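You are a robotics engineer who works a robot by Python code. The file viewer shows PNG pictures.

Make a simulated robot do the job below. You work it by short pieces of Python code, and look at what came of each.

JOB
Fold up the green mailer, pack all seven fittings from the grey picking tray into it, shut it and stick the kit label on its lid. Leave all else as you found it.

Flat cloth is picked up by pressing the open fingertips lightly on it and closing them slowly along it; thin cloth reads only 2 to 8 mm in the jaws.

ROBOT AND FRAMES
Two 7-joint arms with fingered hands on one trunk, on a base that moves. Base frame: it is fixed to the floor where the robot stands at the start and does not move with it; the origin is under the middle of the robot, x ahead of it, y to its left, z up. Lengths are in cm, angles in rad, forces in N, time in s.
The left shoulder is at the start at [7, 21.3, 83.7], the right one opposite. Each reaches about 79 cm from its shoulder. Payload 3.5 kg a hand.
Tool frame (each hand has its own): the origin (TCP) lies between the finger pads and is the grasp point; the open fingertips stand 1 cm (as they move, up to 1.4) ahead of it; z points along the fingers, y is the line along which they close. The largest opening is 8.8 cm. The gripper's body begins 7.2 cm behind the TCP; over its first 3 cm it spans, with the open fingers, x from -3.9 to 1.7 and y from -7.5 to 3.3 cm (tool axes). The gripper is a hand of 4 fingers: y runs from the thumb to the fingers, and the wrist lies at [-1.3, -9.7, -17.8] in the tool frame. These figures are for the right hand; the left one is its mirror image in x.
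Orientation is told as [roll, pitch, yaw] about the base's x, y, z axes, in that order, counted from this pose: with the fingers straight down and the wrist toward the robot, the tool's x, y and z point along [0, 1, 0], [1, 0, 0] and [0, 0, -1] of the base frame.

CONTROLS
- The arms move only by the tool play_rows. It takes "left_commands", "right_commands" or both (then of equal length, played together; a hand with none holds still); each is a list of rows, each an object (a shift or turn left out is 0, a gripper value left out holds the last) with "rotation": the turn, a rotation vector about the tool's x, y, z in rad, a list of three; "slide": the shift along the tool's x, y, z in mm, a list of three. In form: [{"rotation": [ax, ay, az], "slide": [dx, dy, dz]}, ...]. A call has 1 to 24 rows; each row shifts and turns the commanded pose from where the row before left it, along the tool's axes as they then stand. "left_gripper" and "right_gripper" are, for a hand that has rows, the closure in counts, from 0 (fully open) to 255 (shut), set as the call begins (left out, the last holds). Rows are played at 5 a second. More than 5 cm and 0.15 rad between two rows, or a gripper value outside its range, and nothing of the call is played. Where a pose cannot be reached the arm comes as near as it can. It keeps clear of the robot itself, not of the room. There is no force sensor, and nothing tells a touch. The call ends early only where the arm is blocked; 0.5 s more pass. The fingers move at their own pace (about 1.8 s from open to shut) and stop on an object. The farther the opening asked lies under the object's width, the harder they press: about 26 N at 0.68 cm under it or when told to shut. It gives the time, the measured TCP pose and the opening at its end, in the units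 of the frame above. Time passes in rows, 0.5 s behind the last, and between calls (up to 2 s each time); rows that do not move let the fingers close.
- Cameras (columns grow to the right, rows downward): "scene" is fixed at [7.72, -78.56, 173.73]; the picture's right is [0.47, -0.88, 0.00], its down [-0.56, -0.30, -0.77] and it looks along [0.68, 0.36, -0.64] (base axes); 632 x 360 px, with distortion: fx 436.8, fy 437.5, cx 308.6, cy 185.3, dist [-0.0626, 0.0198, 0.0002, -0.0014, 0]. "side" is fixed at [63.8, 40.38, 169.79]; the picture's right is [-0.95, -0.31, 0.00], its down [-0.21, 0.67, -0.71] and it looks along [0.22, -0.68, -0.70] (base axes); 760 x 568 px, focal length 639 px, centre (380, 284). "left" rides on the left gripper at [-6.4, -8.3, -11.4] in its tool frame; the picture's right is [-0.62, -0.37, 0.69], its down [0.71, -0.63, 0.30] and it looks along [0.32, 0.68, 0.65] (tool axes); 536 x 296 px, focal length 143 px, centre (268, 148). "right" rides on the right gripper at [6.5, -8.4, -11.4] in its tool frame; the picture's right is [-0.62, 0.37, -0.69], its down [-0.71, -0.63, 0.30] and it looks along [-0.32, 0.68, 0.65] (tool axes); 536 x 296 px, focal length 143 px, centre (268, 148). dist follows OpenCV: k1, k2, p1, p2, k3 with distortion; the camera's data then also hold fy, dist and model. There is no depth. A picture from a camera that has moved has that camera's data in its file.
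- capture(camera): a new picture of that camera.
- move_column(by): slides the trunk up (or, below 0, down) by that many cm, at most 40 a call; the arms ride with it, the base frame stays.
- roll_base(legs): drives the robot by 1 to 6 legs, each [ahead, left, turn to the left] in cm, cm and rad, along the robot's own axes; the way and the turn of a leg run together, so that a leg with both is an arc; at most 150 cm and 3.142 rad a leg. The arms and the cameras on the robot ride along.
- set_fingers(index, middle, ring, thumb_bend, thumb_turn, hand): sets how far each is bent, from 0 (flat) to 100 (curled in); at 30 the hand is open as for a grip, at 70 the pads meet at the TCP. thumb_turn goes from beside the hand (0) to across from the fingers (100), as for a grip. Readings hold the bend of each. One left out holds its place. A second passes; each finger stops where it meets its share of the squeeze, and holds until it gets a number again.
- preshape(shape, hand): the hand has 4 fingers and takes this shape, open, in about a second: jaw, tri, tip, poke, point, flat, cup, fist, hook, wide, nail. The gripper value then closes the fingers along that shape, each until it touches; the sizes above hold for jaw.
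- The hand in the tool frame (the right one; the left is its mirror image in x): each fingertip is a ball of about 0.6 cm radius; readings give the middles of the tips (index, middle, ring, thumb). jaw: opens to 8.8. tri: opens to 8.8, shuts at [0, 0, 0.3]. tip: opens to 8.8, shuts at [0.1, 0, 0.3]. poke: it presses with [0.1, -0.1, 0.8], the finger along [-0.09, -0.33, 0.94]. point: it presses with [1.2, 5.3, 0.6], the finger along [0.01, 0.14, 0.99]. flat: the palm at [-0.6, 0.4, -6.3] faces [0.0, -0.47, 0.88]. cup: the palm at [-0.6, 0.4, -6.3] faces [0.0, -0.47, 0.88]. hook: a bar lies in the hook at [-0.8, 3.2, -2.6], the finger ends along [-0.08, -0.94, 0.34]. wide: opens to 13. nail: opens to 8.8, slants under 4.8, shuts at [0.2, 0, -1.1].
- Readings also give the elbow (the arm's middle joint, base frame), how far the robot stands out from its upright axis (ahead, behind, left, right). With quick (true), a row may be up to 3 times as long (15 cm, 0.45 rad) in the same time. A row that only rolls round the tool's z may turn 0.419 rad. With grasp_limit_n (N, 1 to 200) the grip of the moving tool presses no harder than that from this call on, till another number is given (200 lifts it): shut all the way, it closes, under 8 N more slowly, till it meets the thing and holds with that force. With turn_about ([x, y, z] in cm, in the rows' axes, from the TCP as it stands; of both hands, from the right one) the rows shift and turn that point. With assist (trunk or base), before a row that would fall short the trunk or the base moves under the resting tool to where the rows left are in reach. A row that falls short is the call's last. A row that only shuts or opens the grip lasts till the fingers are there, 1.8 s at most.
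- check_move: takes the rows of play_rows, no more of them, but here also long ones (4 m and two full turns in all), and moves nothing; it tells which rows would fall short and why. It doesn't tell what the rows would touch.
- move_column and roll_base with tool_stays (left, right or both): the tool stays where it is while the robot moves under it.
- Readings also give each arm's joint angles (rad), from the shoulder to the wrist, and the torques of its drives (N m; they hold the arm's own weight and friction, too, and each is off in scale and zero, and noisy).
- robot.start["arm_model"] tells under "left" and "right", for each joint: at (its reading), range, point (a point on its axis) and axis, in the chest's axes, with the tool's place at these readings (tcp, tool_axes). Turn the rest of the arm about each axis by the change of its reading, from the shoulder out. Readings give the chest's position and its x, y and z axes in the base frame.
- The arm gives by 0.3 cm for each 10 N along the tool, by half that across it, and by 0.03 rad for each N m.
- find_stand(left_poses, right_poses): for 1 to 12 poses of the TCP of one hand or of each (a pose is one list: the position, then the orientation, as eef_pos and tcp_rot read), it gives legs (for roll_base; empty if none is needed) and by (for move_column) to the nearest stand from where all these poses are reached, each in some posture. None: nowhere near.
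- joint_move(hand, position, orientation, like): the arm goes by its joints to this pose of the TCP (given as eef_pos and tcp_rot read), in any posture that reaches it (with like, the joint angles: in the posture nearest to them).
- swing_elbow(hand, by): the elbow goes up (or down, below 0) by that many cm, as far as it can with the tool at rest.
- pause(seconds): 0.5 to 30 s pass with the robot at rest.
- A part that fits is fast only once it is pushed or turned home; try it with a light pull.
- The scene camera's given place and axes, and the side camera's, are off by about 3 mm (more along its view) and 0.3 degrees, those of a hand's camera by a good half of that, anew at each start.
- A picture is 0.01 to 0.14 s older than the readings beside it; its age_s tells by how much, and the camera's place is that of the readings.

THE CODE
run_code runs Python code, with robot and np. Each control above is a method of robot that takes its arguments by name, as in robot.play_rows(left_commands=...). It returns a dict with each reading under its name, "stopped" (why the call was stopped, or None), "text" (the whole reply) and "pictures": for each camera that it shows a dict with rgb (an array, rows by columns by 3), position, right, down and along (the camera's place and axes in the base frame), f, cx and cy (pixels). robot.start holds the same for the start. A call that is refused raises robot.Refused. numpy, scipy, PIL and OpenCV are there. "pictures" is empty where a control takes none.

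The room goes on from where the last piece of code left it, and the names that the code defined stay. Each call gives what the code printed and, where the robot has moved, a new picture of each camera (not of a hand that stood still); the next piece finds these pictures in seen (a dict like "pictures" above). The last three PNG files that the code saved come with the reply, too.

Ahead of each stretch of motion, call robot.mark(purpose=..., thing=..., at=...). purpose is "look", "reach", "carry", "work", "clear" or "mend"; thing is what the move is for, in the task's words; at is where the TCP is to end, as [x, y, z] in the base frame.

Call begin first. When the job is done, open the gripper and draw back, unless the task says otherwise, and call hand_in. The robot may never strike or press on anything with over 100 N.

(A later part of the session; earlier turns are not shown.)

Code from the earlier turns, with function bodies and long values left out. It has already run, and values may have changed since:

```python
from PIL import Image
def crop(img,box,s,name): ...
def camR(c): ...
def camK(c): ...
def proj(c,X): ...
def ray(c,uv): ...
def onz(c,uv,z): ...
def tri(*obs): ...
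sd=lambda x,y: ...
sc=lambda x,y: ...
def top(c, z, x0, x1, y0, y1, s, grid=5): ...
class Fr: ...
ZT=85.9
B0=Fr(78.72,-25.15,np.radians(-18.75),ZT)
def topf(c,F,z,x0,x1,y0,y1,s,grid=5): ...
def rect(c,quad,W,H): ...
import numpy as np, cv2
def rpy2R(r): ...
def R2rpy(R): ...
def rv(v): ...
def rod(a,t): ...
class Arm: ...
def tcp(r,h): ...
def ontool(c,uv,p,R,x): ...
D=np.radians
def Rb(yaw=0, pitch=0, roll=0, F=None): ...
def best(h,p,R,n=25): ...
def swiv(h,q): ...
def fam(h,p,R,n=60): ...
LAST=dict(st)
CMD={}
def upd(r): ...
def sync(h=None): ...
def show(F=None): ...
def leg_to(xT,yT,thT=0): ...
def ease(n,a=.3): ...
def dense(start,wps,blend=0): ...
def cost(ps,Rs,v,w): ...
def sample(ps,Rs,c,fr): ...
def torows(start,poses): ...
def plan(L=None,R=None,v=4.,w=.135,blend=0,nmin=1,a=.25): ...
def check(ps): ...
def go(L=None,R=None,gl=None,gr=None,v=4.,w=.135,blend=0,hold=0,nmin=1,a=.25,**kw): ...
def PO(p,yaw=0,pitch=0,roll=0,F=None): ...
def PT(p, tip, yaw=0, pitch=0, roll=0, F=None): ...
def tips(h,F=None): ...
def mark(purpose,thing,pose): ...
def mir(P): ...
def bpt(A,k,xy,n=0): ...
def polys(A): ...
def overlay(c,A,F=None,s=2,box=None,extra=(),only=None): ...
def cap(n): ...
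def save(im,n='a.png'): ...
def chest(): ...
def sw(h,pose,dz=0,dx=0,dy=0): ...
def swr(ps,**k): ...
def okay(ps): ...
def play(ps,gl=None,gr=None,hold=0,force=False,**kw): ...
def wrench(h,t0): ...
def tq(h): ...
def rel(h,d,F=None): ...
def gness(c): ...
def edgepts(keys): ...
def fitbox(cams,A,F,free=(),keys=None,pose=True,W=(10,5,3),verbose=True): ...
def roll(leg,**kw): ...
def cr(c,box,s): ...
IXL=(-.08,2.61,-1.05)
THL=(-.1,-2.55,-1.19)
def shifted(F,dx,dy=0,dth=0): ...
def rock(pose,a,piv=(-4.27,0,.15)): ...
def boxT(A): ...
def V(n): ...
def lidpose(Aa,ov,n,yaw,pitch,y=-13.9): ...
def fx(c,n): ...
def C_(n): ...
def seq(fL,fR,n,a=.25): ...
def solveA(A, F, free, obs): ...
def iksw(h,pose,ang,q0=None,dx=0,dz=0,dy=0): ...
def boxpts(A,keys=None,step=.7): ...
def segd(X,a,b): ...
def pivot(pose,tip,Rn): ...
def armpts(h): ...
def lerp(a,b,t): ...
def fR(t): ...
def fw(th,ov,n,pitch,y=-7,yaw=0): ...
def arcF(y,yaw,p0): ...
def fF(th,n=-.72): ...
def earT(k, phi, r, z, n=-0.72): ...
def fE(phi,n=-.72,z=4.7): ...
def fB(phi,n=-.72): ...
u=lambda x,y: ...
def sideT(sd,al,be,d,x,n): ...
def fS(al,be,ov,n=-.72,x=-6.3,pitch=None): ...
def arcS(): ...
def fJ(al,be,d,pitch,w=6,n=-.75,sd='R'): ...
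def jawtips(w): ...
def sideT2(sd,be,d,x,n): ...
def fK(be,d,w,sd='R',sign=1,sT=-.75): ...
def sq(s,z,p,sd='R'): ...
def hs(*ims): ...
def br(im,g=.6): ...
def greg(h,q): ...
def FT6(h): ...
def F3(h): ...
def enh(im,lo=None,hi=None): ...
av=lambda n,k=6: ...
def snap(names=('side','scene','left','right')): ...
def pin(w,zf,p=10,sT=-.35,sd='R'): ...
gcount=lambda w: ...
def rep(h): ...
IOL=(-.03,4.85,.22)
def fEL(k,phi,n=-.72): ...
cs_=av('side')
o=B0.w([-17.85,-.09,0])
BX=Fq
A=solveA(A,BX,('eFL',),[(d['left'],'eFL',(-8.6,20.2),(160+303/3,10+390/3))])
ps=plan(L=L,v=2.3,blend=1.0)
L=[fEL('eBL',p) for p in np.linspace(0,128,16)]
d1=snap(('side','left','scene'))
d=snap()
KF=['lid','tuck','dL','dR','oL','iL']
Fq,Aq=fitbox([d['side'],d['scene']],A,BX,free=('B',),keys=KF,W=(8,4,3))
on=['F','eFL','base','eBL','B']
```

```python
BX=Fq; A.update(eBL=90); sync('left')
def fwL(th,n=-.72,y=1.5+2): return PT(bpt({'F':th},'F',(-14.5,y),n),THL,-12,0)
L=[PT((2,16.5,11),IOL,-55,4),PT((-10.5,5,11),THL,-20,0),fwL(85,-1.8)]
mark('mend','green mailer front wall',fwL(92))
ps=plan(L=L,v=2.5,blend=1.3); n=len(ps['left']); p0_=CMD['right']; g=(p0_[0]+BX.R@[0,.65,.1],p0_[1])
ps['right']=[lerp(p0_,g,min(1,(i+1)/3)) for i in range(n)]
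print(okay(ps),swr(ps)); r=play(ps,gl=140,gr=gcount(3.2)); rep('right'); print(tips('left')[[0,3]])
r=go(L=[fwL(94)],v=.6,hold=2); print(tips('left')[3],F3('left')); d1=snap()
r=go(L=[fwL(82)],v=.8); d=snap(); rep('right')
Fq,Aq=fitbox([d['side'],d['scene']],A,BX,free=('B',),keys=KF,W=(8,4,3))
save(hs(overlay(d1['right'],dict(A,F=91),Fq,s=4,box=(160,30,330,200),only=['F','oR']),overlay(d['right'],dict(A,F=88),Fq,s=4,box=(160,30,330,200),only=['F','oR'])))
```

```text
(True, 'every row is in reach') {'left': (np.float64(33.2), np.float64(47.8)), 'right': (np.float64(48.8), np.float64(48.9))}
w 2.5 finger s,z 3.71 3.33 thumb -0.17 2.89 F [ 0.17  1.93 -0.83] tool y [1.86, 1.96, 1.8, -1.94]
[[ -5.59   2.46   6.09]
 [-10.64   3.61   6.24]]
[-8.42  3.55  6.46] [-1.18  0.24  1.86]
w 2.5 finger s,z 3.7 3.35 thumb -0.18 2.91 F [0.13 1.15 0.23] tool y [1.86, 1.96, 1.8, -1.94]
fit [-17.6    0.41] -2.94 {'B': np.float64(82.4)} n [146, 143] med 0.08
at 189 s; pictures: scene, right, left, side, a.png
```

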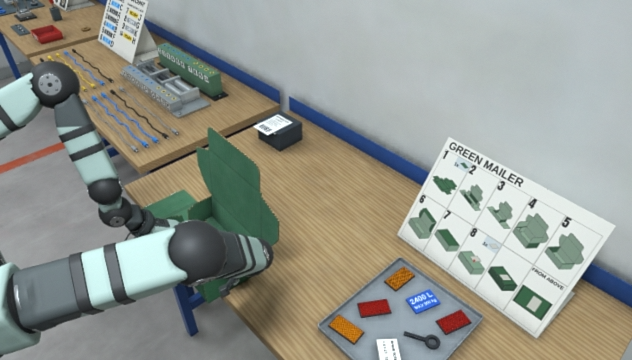

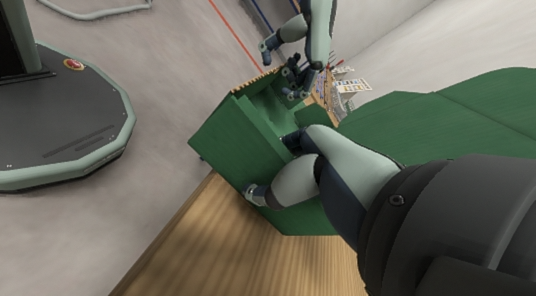

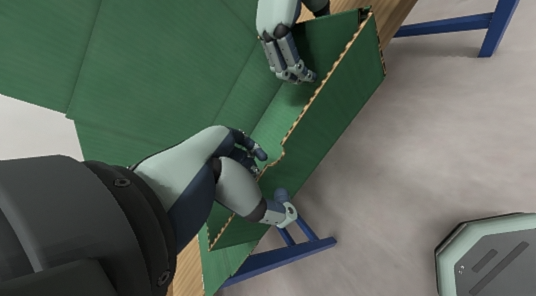

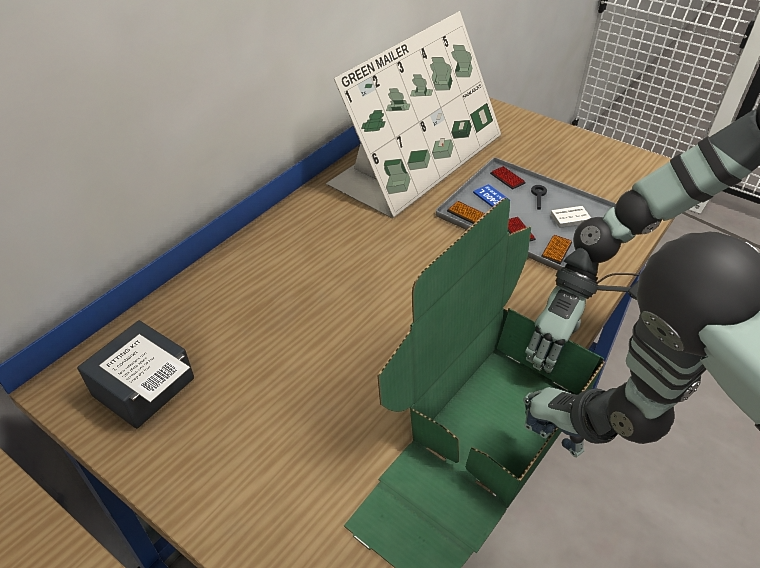

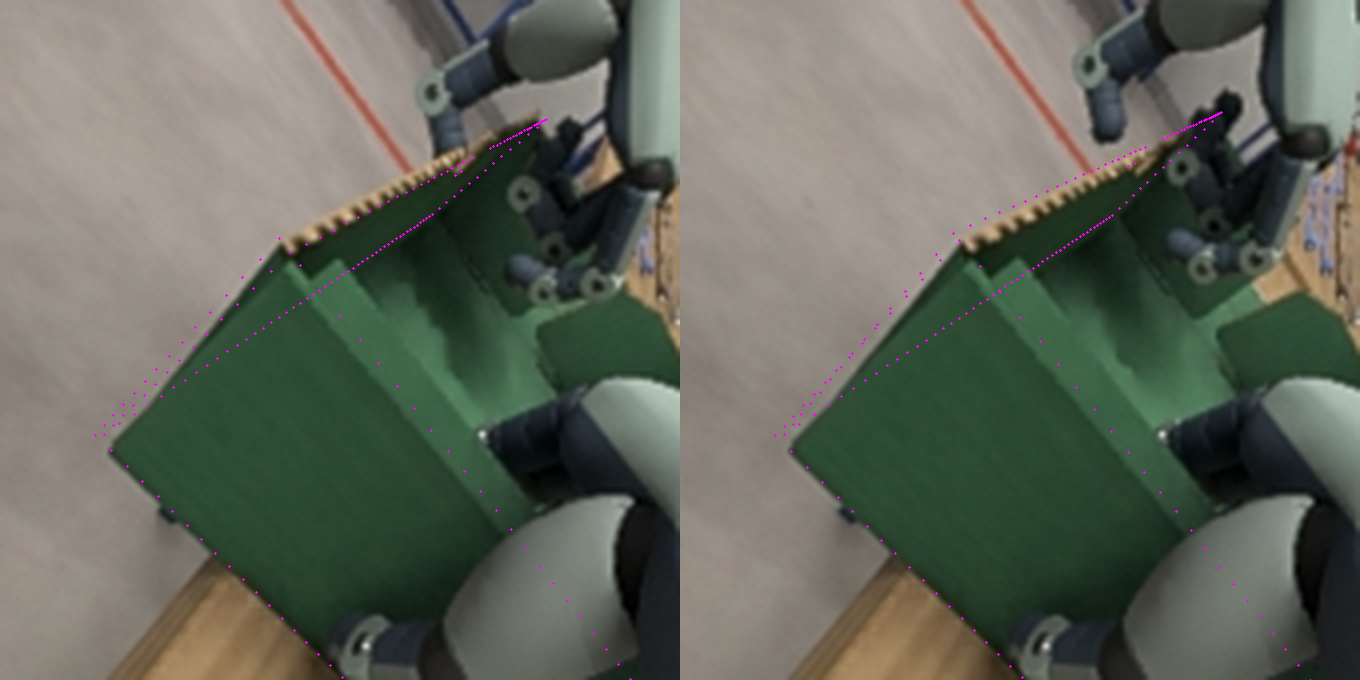

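```python
BX=Fq; A.update(F=89.5,B=82.4); sync('left')
def lidL(Bv,lv,ov,n,pitch=-18,yaw=-2): return PT(bpt({'B':Bv,'lid':lv},'dL',(30.56-ov,13.9),n),IXL,yaw,pitch)
L=[rel('left',(0,1,5)),PT((2,14.5,23),IXL,-5,-14),lidL(82.4,4,-2.2,-1.6),lidL(82.4,4,1.3,-1.6)]
mark('mend','green mailer back wall',lidL(91,11,1.4,-.72))
ps=plan(L=L,v=3,blend=1.2); n=len(ps['left']); p0_=CMD['right']; g=(p0_[0]+[0,0,-.35],p0_[1]); ps['right']=[lerp(p0_,g,min(1,(i+1)/3)) for i in range(n)]
print(okay(ps),swr(ps)); r=play(ps); rep('right')
r=go(L=[lidL(82.4,4,1.4,-.72),lidL(86,9,1.4,-.72),lidL(91,11,1.4,-.72)],v=.9,hold=1); rep('right')
d=snap(); Fq,Aq=fitbox([d['side'],d['scene']],dict(A,B=90,lid=11),BX,free=('B','lid'),keys=KF+['B'],W=(8,4,3))
save(hs(overlay(d['side'],Aq,Fq,s=2.4,box=(340,190,640,568)),overlay(d['right'],Aq,Fq,s=3,box=(160,0,440,296))))
```

```text
(True, 'every row is in reach') {'left': (np.float64(34.0), np.float64(51.5)), 'right': (np.float64(48.9), np.float64(49.0))}
w 2.49 finger s,z 3.03 2.96 thumb -0.88 2.52 F [-0.33  0.84  0.74] tool y [1.86, 1.96, 1.8, -1.94]
w 2.49 finger s,z 3.04 2.96 thumb -0.93 2.53 F [-0.37  0.59  0.69] tool y [1.86, 1.96, 1.8, -1.99]
fit [-18.21   0.43] -0.42 {'B': np.float64(88.8), 'lid': np.float64(9.8)} n [58, 110] med 0.053
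at 195 s; pictures: scene, right, left, side, a.png
```

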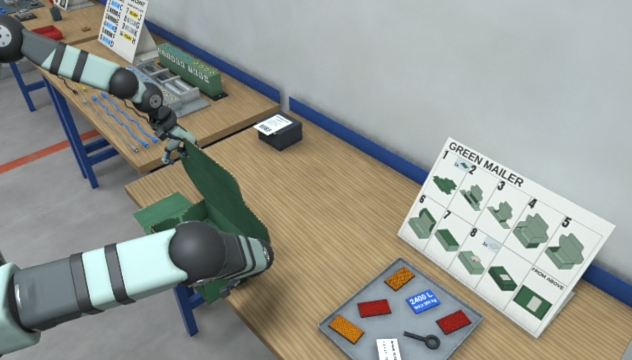

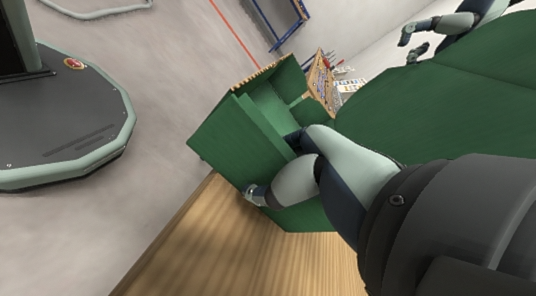

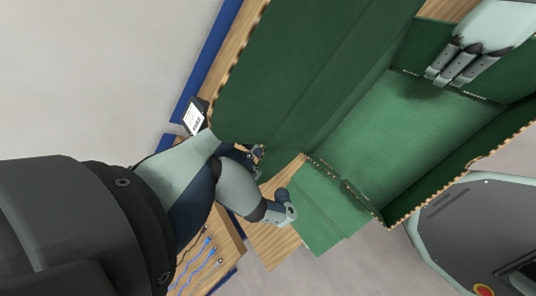

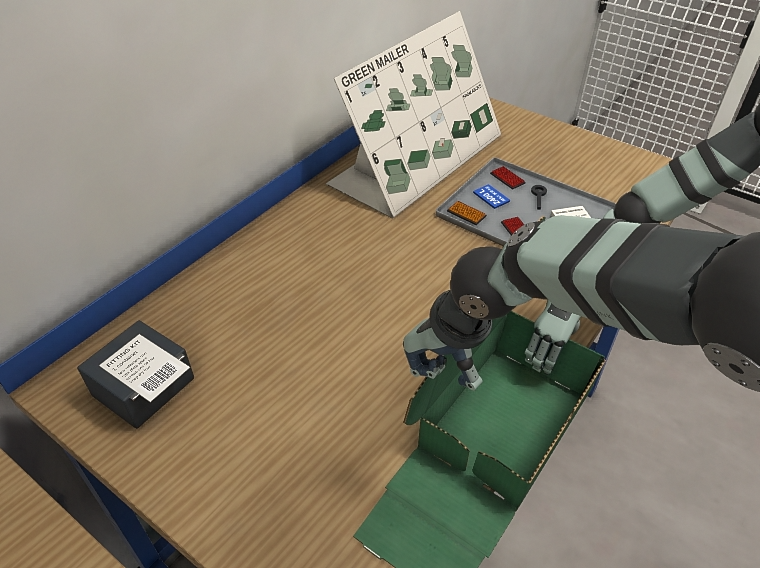

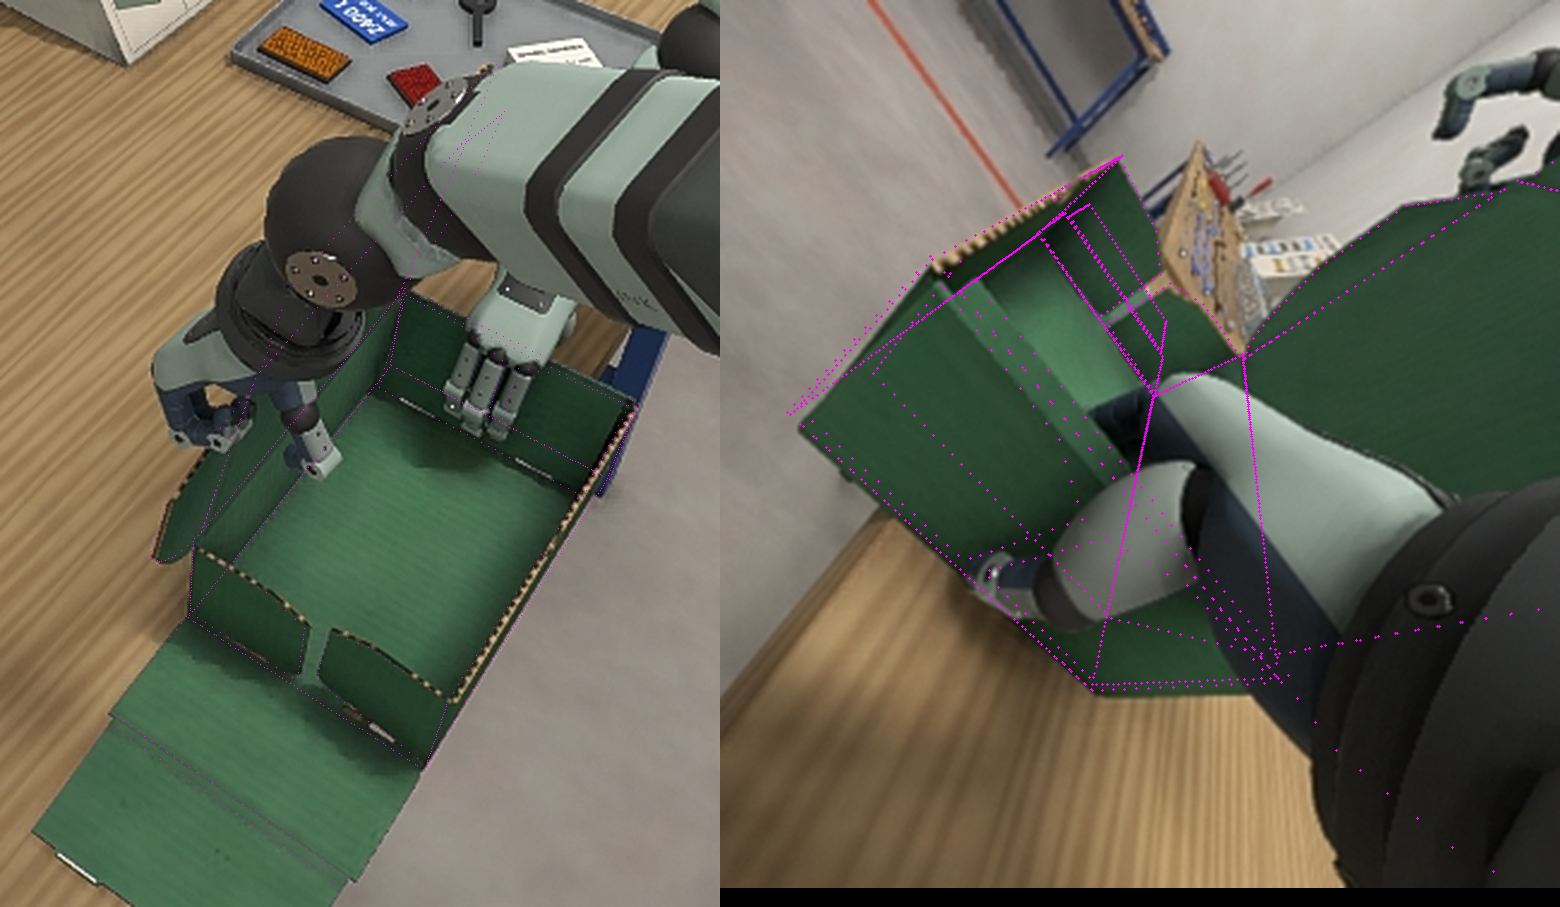

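```python
import inspect
BX=Fq
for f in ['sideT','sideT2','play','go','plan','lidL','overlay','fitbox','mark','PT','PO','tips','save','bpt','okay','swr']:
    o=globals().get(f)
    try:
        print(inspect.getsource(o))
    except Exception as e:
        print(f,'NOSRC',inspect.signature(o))
d=snap()
save(hs(cr(d['side'],(250,120,560,400),3)),'a.png') if False else None
Image.fromarray(d['side']['rgb']).resize((1520,1136),Image.LANCZOS).save('a.png')
Image.fromarray(d['scene']['rgb']).resize((1580,900),Image.LANCZOS).save('b.png')
Image.fromarray(np.vstack([cr(d['left'],(0,0,536,296),2.5),cr(d['right'],(0,0,536,296),2.5)])).save('c.png')
show(BX); rep('right')
```

```text
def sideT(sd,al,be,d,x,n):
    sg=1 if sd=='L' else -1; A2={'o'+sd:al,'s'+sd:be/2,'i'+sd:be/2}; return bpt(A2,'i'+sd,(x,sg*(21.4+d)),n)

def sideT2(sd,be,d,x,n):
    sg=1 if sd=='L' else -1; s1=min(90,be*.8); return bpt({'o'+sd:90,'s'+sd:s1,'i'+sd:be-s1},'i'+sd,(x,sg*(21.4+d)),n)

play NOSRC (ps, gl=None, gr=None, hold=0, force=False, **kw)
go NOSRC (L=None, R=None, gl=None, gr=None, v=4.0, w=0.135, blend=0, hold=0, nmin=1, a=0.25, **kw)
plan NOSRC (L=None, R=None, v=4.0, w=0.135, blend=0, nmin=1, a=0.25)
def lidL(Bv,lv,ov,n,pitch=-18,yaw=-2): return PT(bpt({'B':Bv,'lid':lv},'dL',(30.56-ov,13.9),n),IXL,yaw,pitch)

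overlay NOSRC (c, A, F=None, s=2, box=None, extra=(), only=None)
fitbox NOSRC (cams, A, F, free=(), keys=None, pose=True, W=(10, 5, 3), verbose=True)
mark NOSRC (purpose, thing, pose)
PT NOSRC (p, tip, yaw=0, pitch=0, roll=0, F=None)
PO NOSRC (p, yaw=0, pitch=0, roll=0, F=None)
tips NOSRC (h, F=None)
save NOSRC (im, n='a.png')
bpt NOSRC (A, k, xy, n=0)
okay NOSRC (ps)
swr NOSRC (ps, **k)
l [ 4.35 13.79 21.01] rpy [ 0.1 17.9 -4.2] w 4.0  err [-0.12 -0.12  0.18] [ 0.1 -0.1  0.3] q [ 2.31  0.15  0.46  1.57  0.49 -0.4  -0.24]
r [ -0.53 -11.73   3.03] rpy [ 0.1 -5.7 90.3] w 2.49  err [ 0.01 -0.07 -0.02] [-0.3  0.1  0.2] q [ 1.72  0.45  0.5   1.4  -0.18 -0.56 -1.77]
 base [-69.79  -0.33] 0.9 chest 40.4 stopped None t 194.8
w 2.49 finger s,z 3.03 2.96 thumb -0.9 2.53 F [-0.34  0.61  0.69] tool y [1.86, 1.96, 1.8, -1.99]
at 195 s; pictures: a.png, b.png, c.png
```

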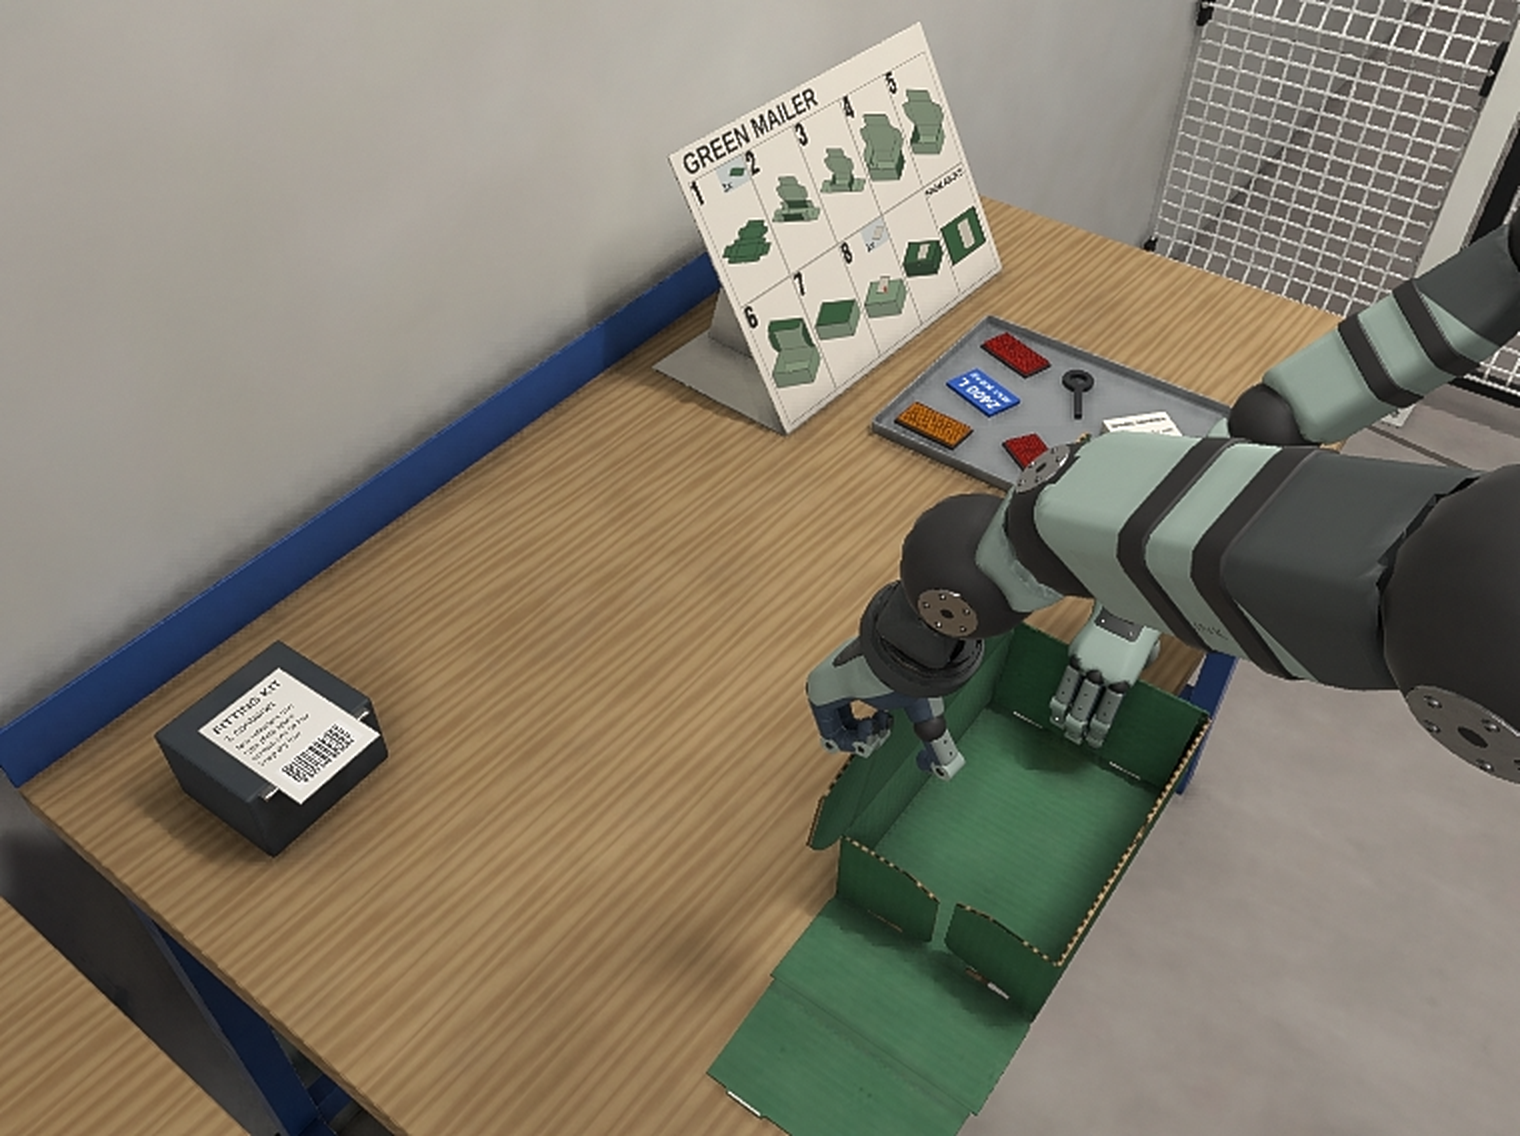

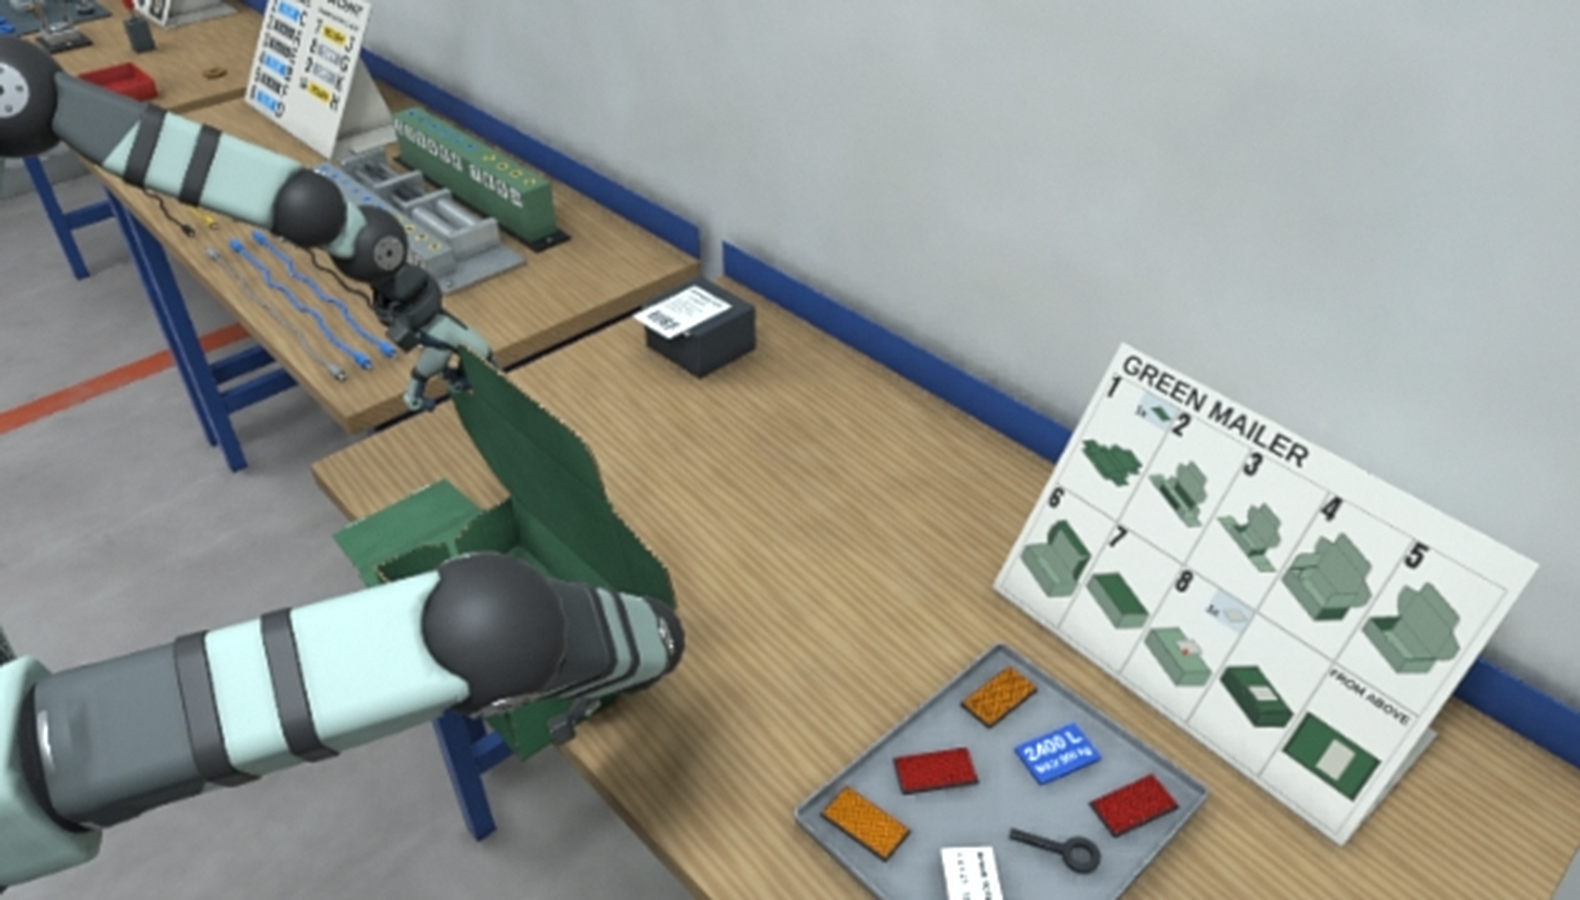

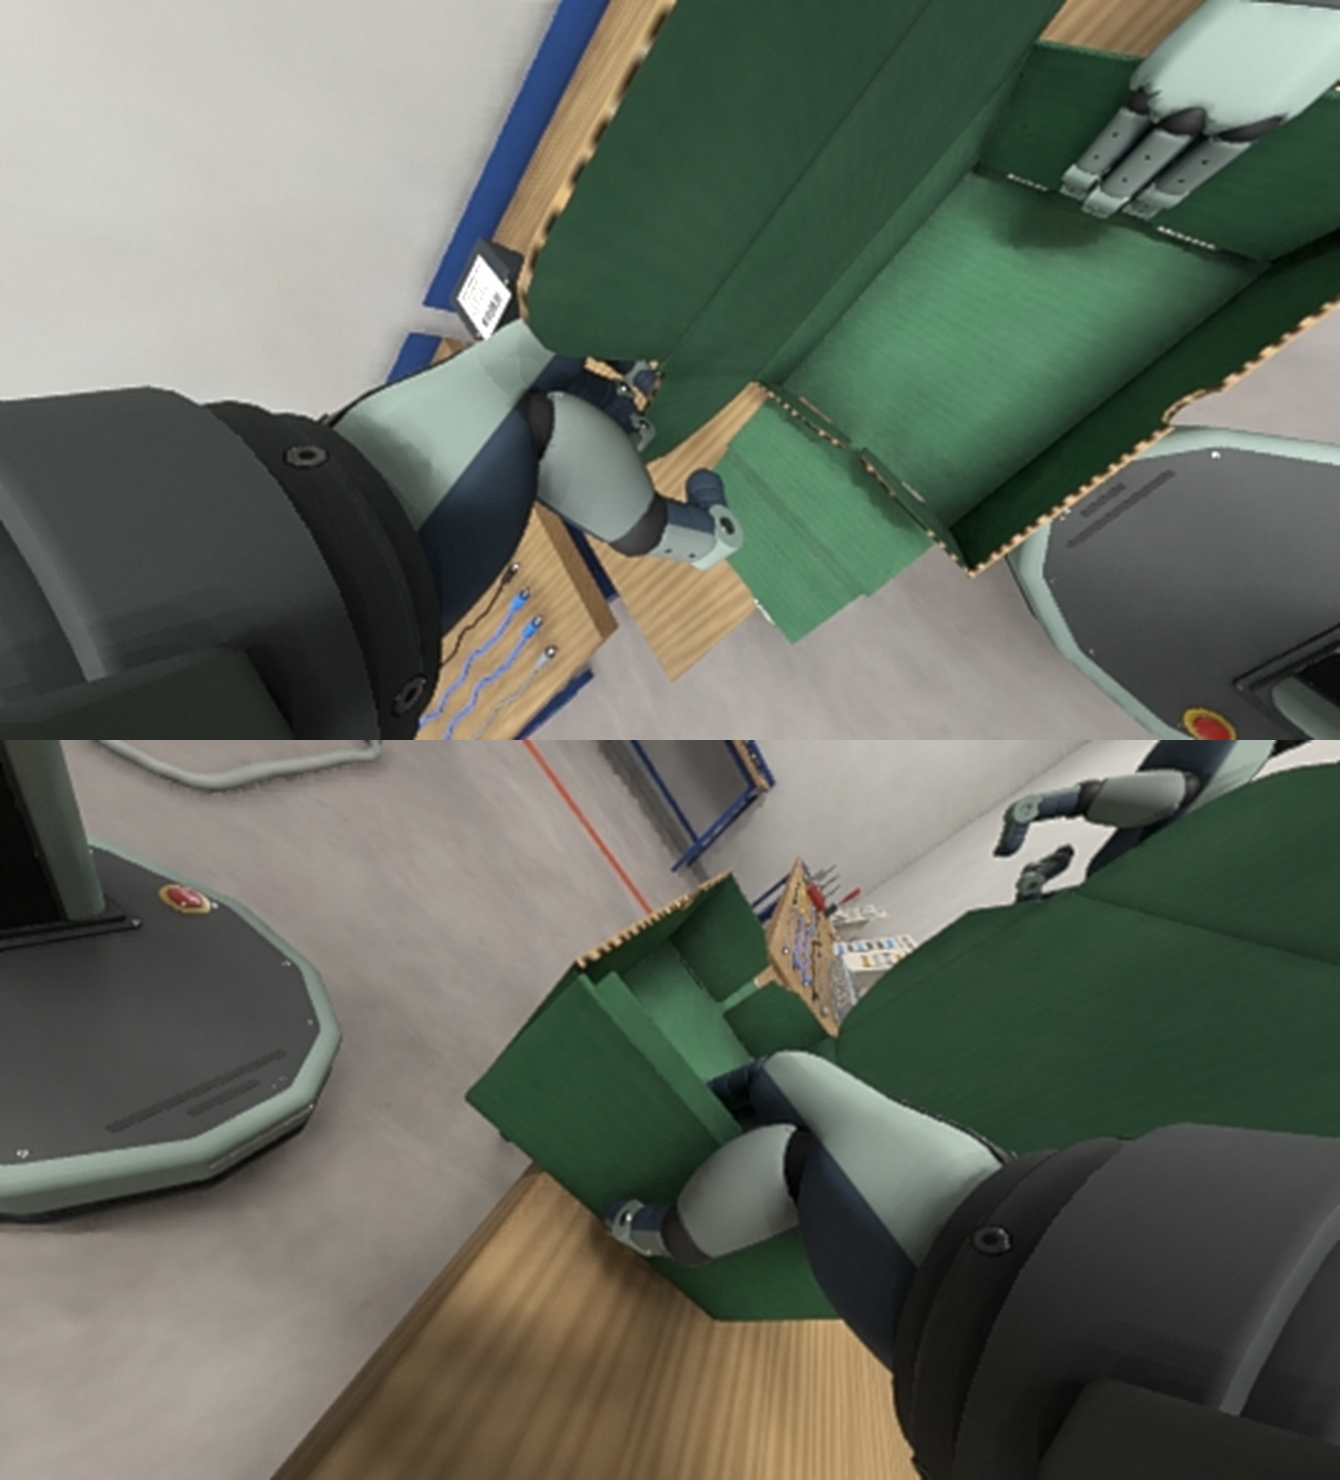

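```python
g=pin(.8,3.05,6,-.7); print(BX.l(g[0]),BX.l(CMD['right'][0]))
mark('work','green mailer: right inner wall',g)
r=go(R=[g],gr=255,v=.25,nmin=4,hold=3,grasp_limit_n=200)
rep('right'); show(BX); print(LAST.keys()); print(r['text'][-1500:])
```

```text
[ -0.9  -12.47   3.27] [ -0.54 -11.66   3.05]
w 1.0 finger s,z 1.3 3.08 thumb -0.38 3.07 F [-1.13 -0.36 -0.95] tool y [0.83, 0.99, 1.17, -0.68]
l [ 4.26 13.71 21.05] rpy [ 0.1 17.9 -4.2] w 4.01  err [-0.21 -0.2   0.22] [ 0.1 -0.1  0.3] q [ 2.31  0.15  0.46  1.57  0.49 -0.4  -0.24]
r [ -1.02 -12.48   3.18] rpy [ 0.2 -5.8 89.8] w 1.0  err [-0.12 -0.01 -0.09] [-0.2  0.2 -0.2] q [ 1.74  0.47  0.48  1.42 -0.19 -0.56 -1.78]
 base [-69.78  -0.34] 0.9 chest 40.3 stopped None t 197.4
dict_keys(['stopped', 'text', 'clock', 'left_eef_pos', 'left_tcp_rot', 'left_grip_width', 'left_shape', 'left_bend', 'left_fingertips', 'left_joint angles', 'left_joint torques', 'left_elbow', 'right_eef_pos', 'right_tcp_rot', 'right_grip_width', 'right_shape', 'right_bend', 'right_fingertips', 'right_joint angles', 'right_joint torques', 'right_elbow', 'trunk travel left (down, up)', 'robot x, y, heading', 'stands out', 'chest position', 'chest axes', 'pictures', 'arm_model', 'right hand out of reach, approached as far as the arm can', "left joints allow a turn about the tool's z of", "right joints allow a turn about the tool's z of"])
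clock: 197.4
left_eef_pos: [70.14, -7.34, 106.95]
left_tcp_rot: [0.002, 0.312, -0.408]
left_grip_width: 4.01
left_shape: nail
left_bend: [60.0, 93.0, 95.0, 38.0, 100.0]
left_fingertips: [[-0.1, 2.54, -1.16], [0.72, -0.24, -3.87], [2.07, -0.59, -4.73], [-0.12, -2.68, -1.17]]
left_joint angles: [2.309, 0.152, 0.463, 1.573, 0.494, -0.4, -0.239]
left_joint torques: [12.87, 0.32, 2.16, -3.29, -0.21, -0.03, -0.01]
left_elbow: [49.47, 10.82, 144.08]
right_eef_pos: [56.55, -30.35, 89.08]
right_tcp_rot: [0.004, -0.101, 1.233]
right_grip_width: 1.0
right_shape: jaw
right_bend: [68.0, 68.0, 67.0, 65.0, 100.0]
right_fingertips: [[0.36, 0.83, 0.27], [-0.88, 0.99, 0.2], [-2.27, 1.17, -0.07], [0.03, -0.68, 0.04]]
right_joint angles: [1.738, 0.468, 0.482, 1.424, -0.187, -0.56, -1.78]
right_joint torques: [15.74, -0.61, 4.55, -2.39, -1.28, 0.02, 0.09]
right_elbow: [34.89, -45.28, 128.03]
right joints allow a turn about the tool's z of: [3.491, -2.443]
trunk travel left (down, up): [-82.7, 1.3]
robot x, y, heading: [12.53, -3.04, -0.312]
stands out: [62.4, 26.5, 30.9, 40.9]
chest position: [13.23, -3.21, 126.25]
chest axes: [[0.9505, -0.3108, -0.0036], [0.3108, 0.9505, 0.0007], [0.0032, -0.0018, 1.0]]
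at 197 s; pictures: scene, right, side
```

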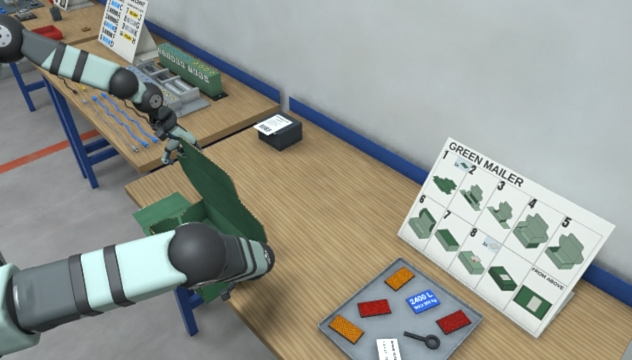

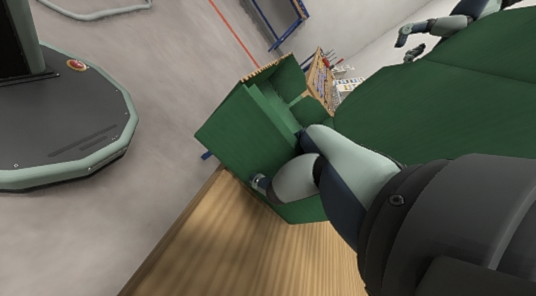

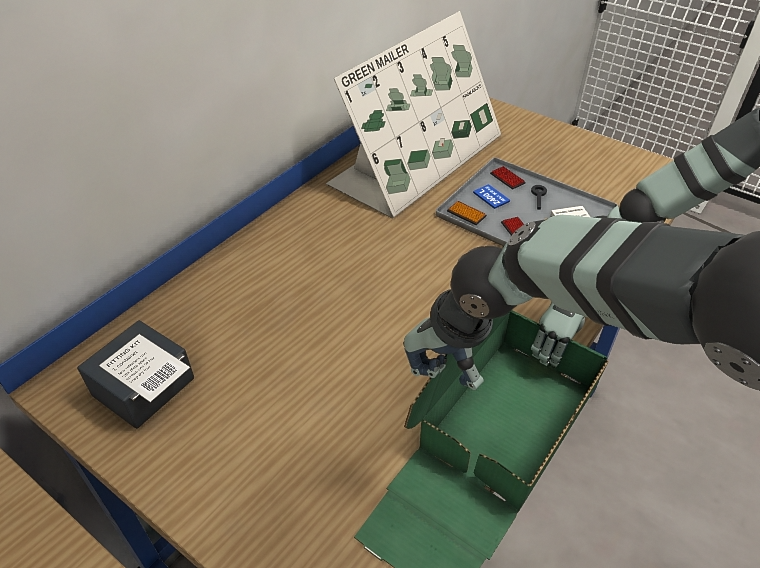

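```python
d=snap(); sv=av('side'); lv=av('left')
save(br(cr(sv,(480,290,630,420),8)),'a.png')
save(br(cr(lv,(360,0,536,140),7)),'b.png')
rv=av('right'); save(br(cr(rv,(170,40,360,240),6)),'c.png')
```

```text
at 197 s; pictures: a.png, b.png, c.png
```

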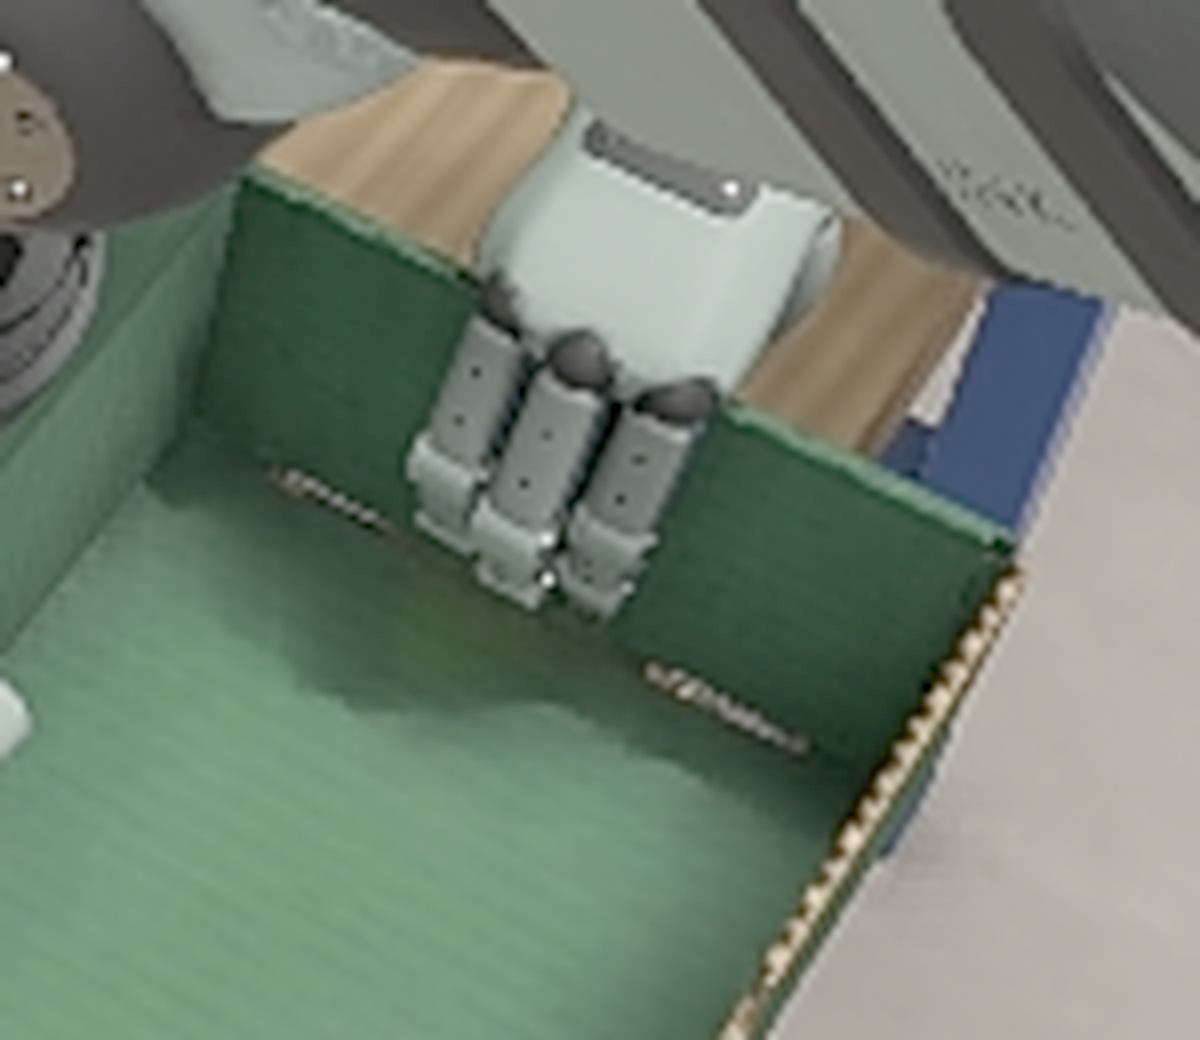

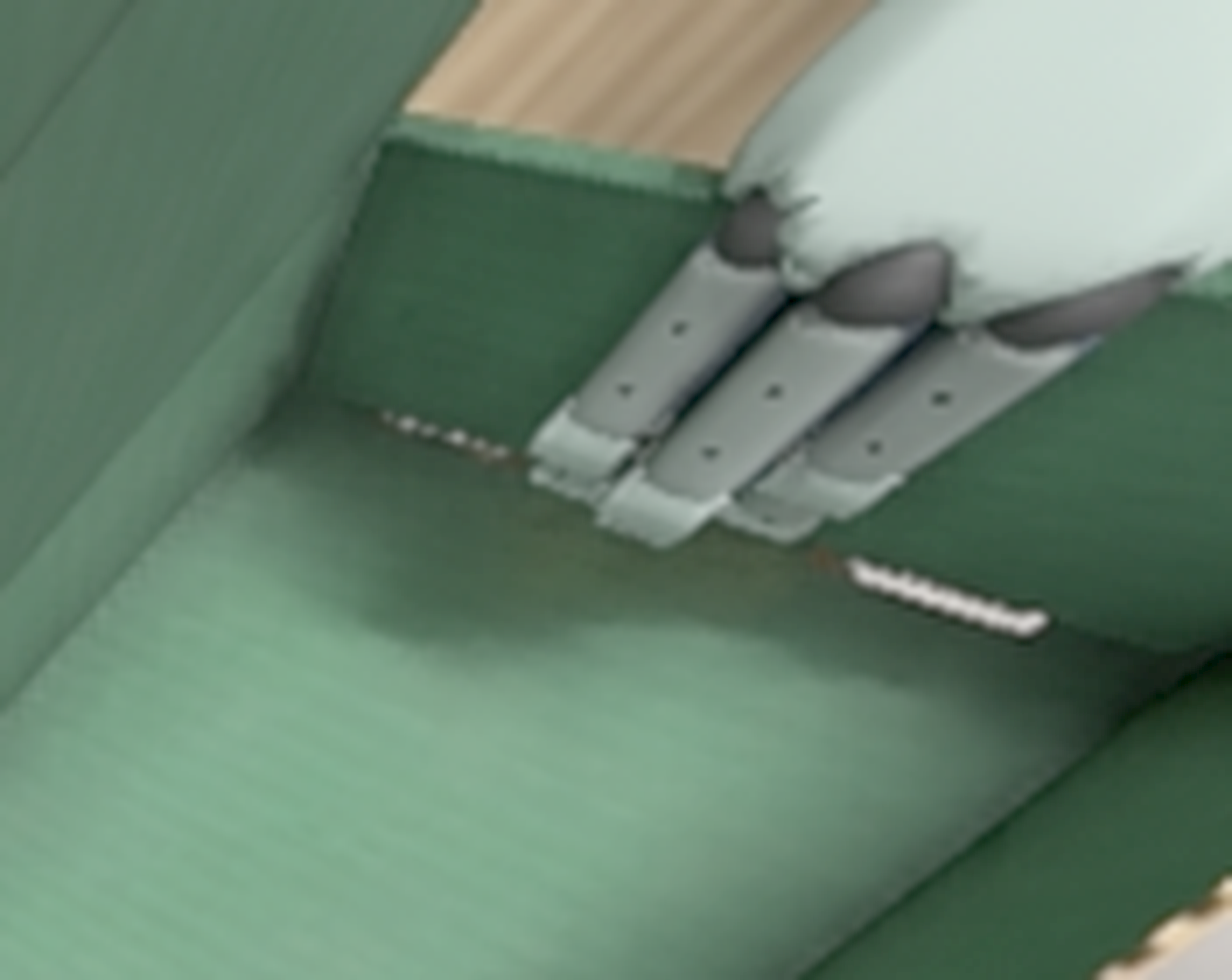

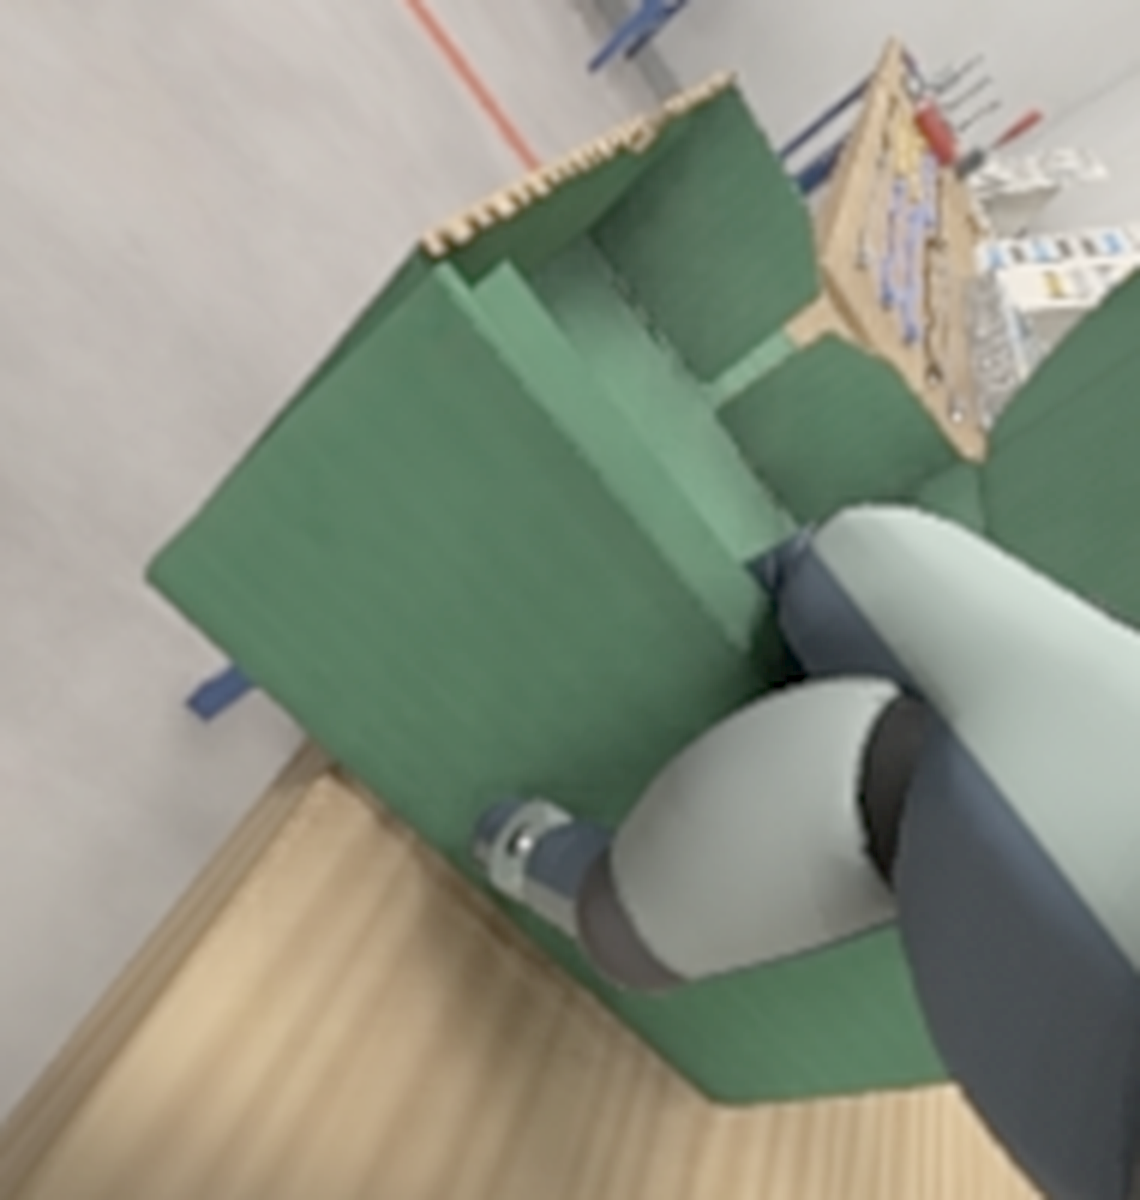

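```python
print(KF)
A1=dict(A,B=90,lid=10,F=90,sR=90,iR=90,oR=90)
out=fitbox([sv,lv],A1,BX,free=('F','B','eFL','eBL'))
print(type(out),out if not isinstance(out,tuple) else [type(o) for o in out])
```

```text
['lid', 'tuck', 'dL', 'dR', 'oL', 'iL']
fit [-17.85   0.31] 1.22 {'F': np.float64(85.2), 'B': np.float64(90.7), 'eFL': np.float64(90.2), 'eBL': np.float64(99.1)} n [211, 86] med 0.126
<class 'tuple'> [<class 'Fr'>, <class 'dict'>]
at 197 s; pictures: none, as the robot has not moved
```

```python
F1,_=out
A1=dict(A,B=90,lid=10,F=90,sR=90,iR=90,oR=90,eFL=90,eBL=92)
only=['base','F','B','oR','sR','iR','oL','iL','eFL','eBL']
save(br(overlay(sv,A1,F1,4,(340,290,640,568),only=only)),'a.png')
save(br(overlay(lv,A1,F1,4.5,(260,0,536,280),only=only)),'b.png')
save(br(overlay(rv,A1,F1,6,(170,40,360,240),only=only)),'c.png')
```

```text
at 197 s; pictures: a.png, b.png, c.png
```

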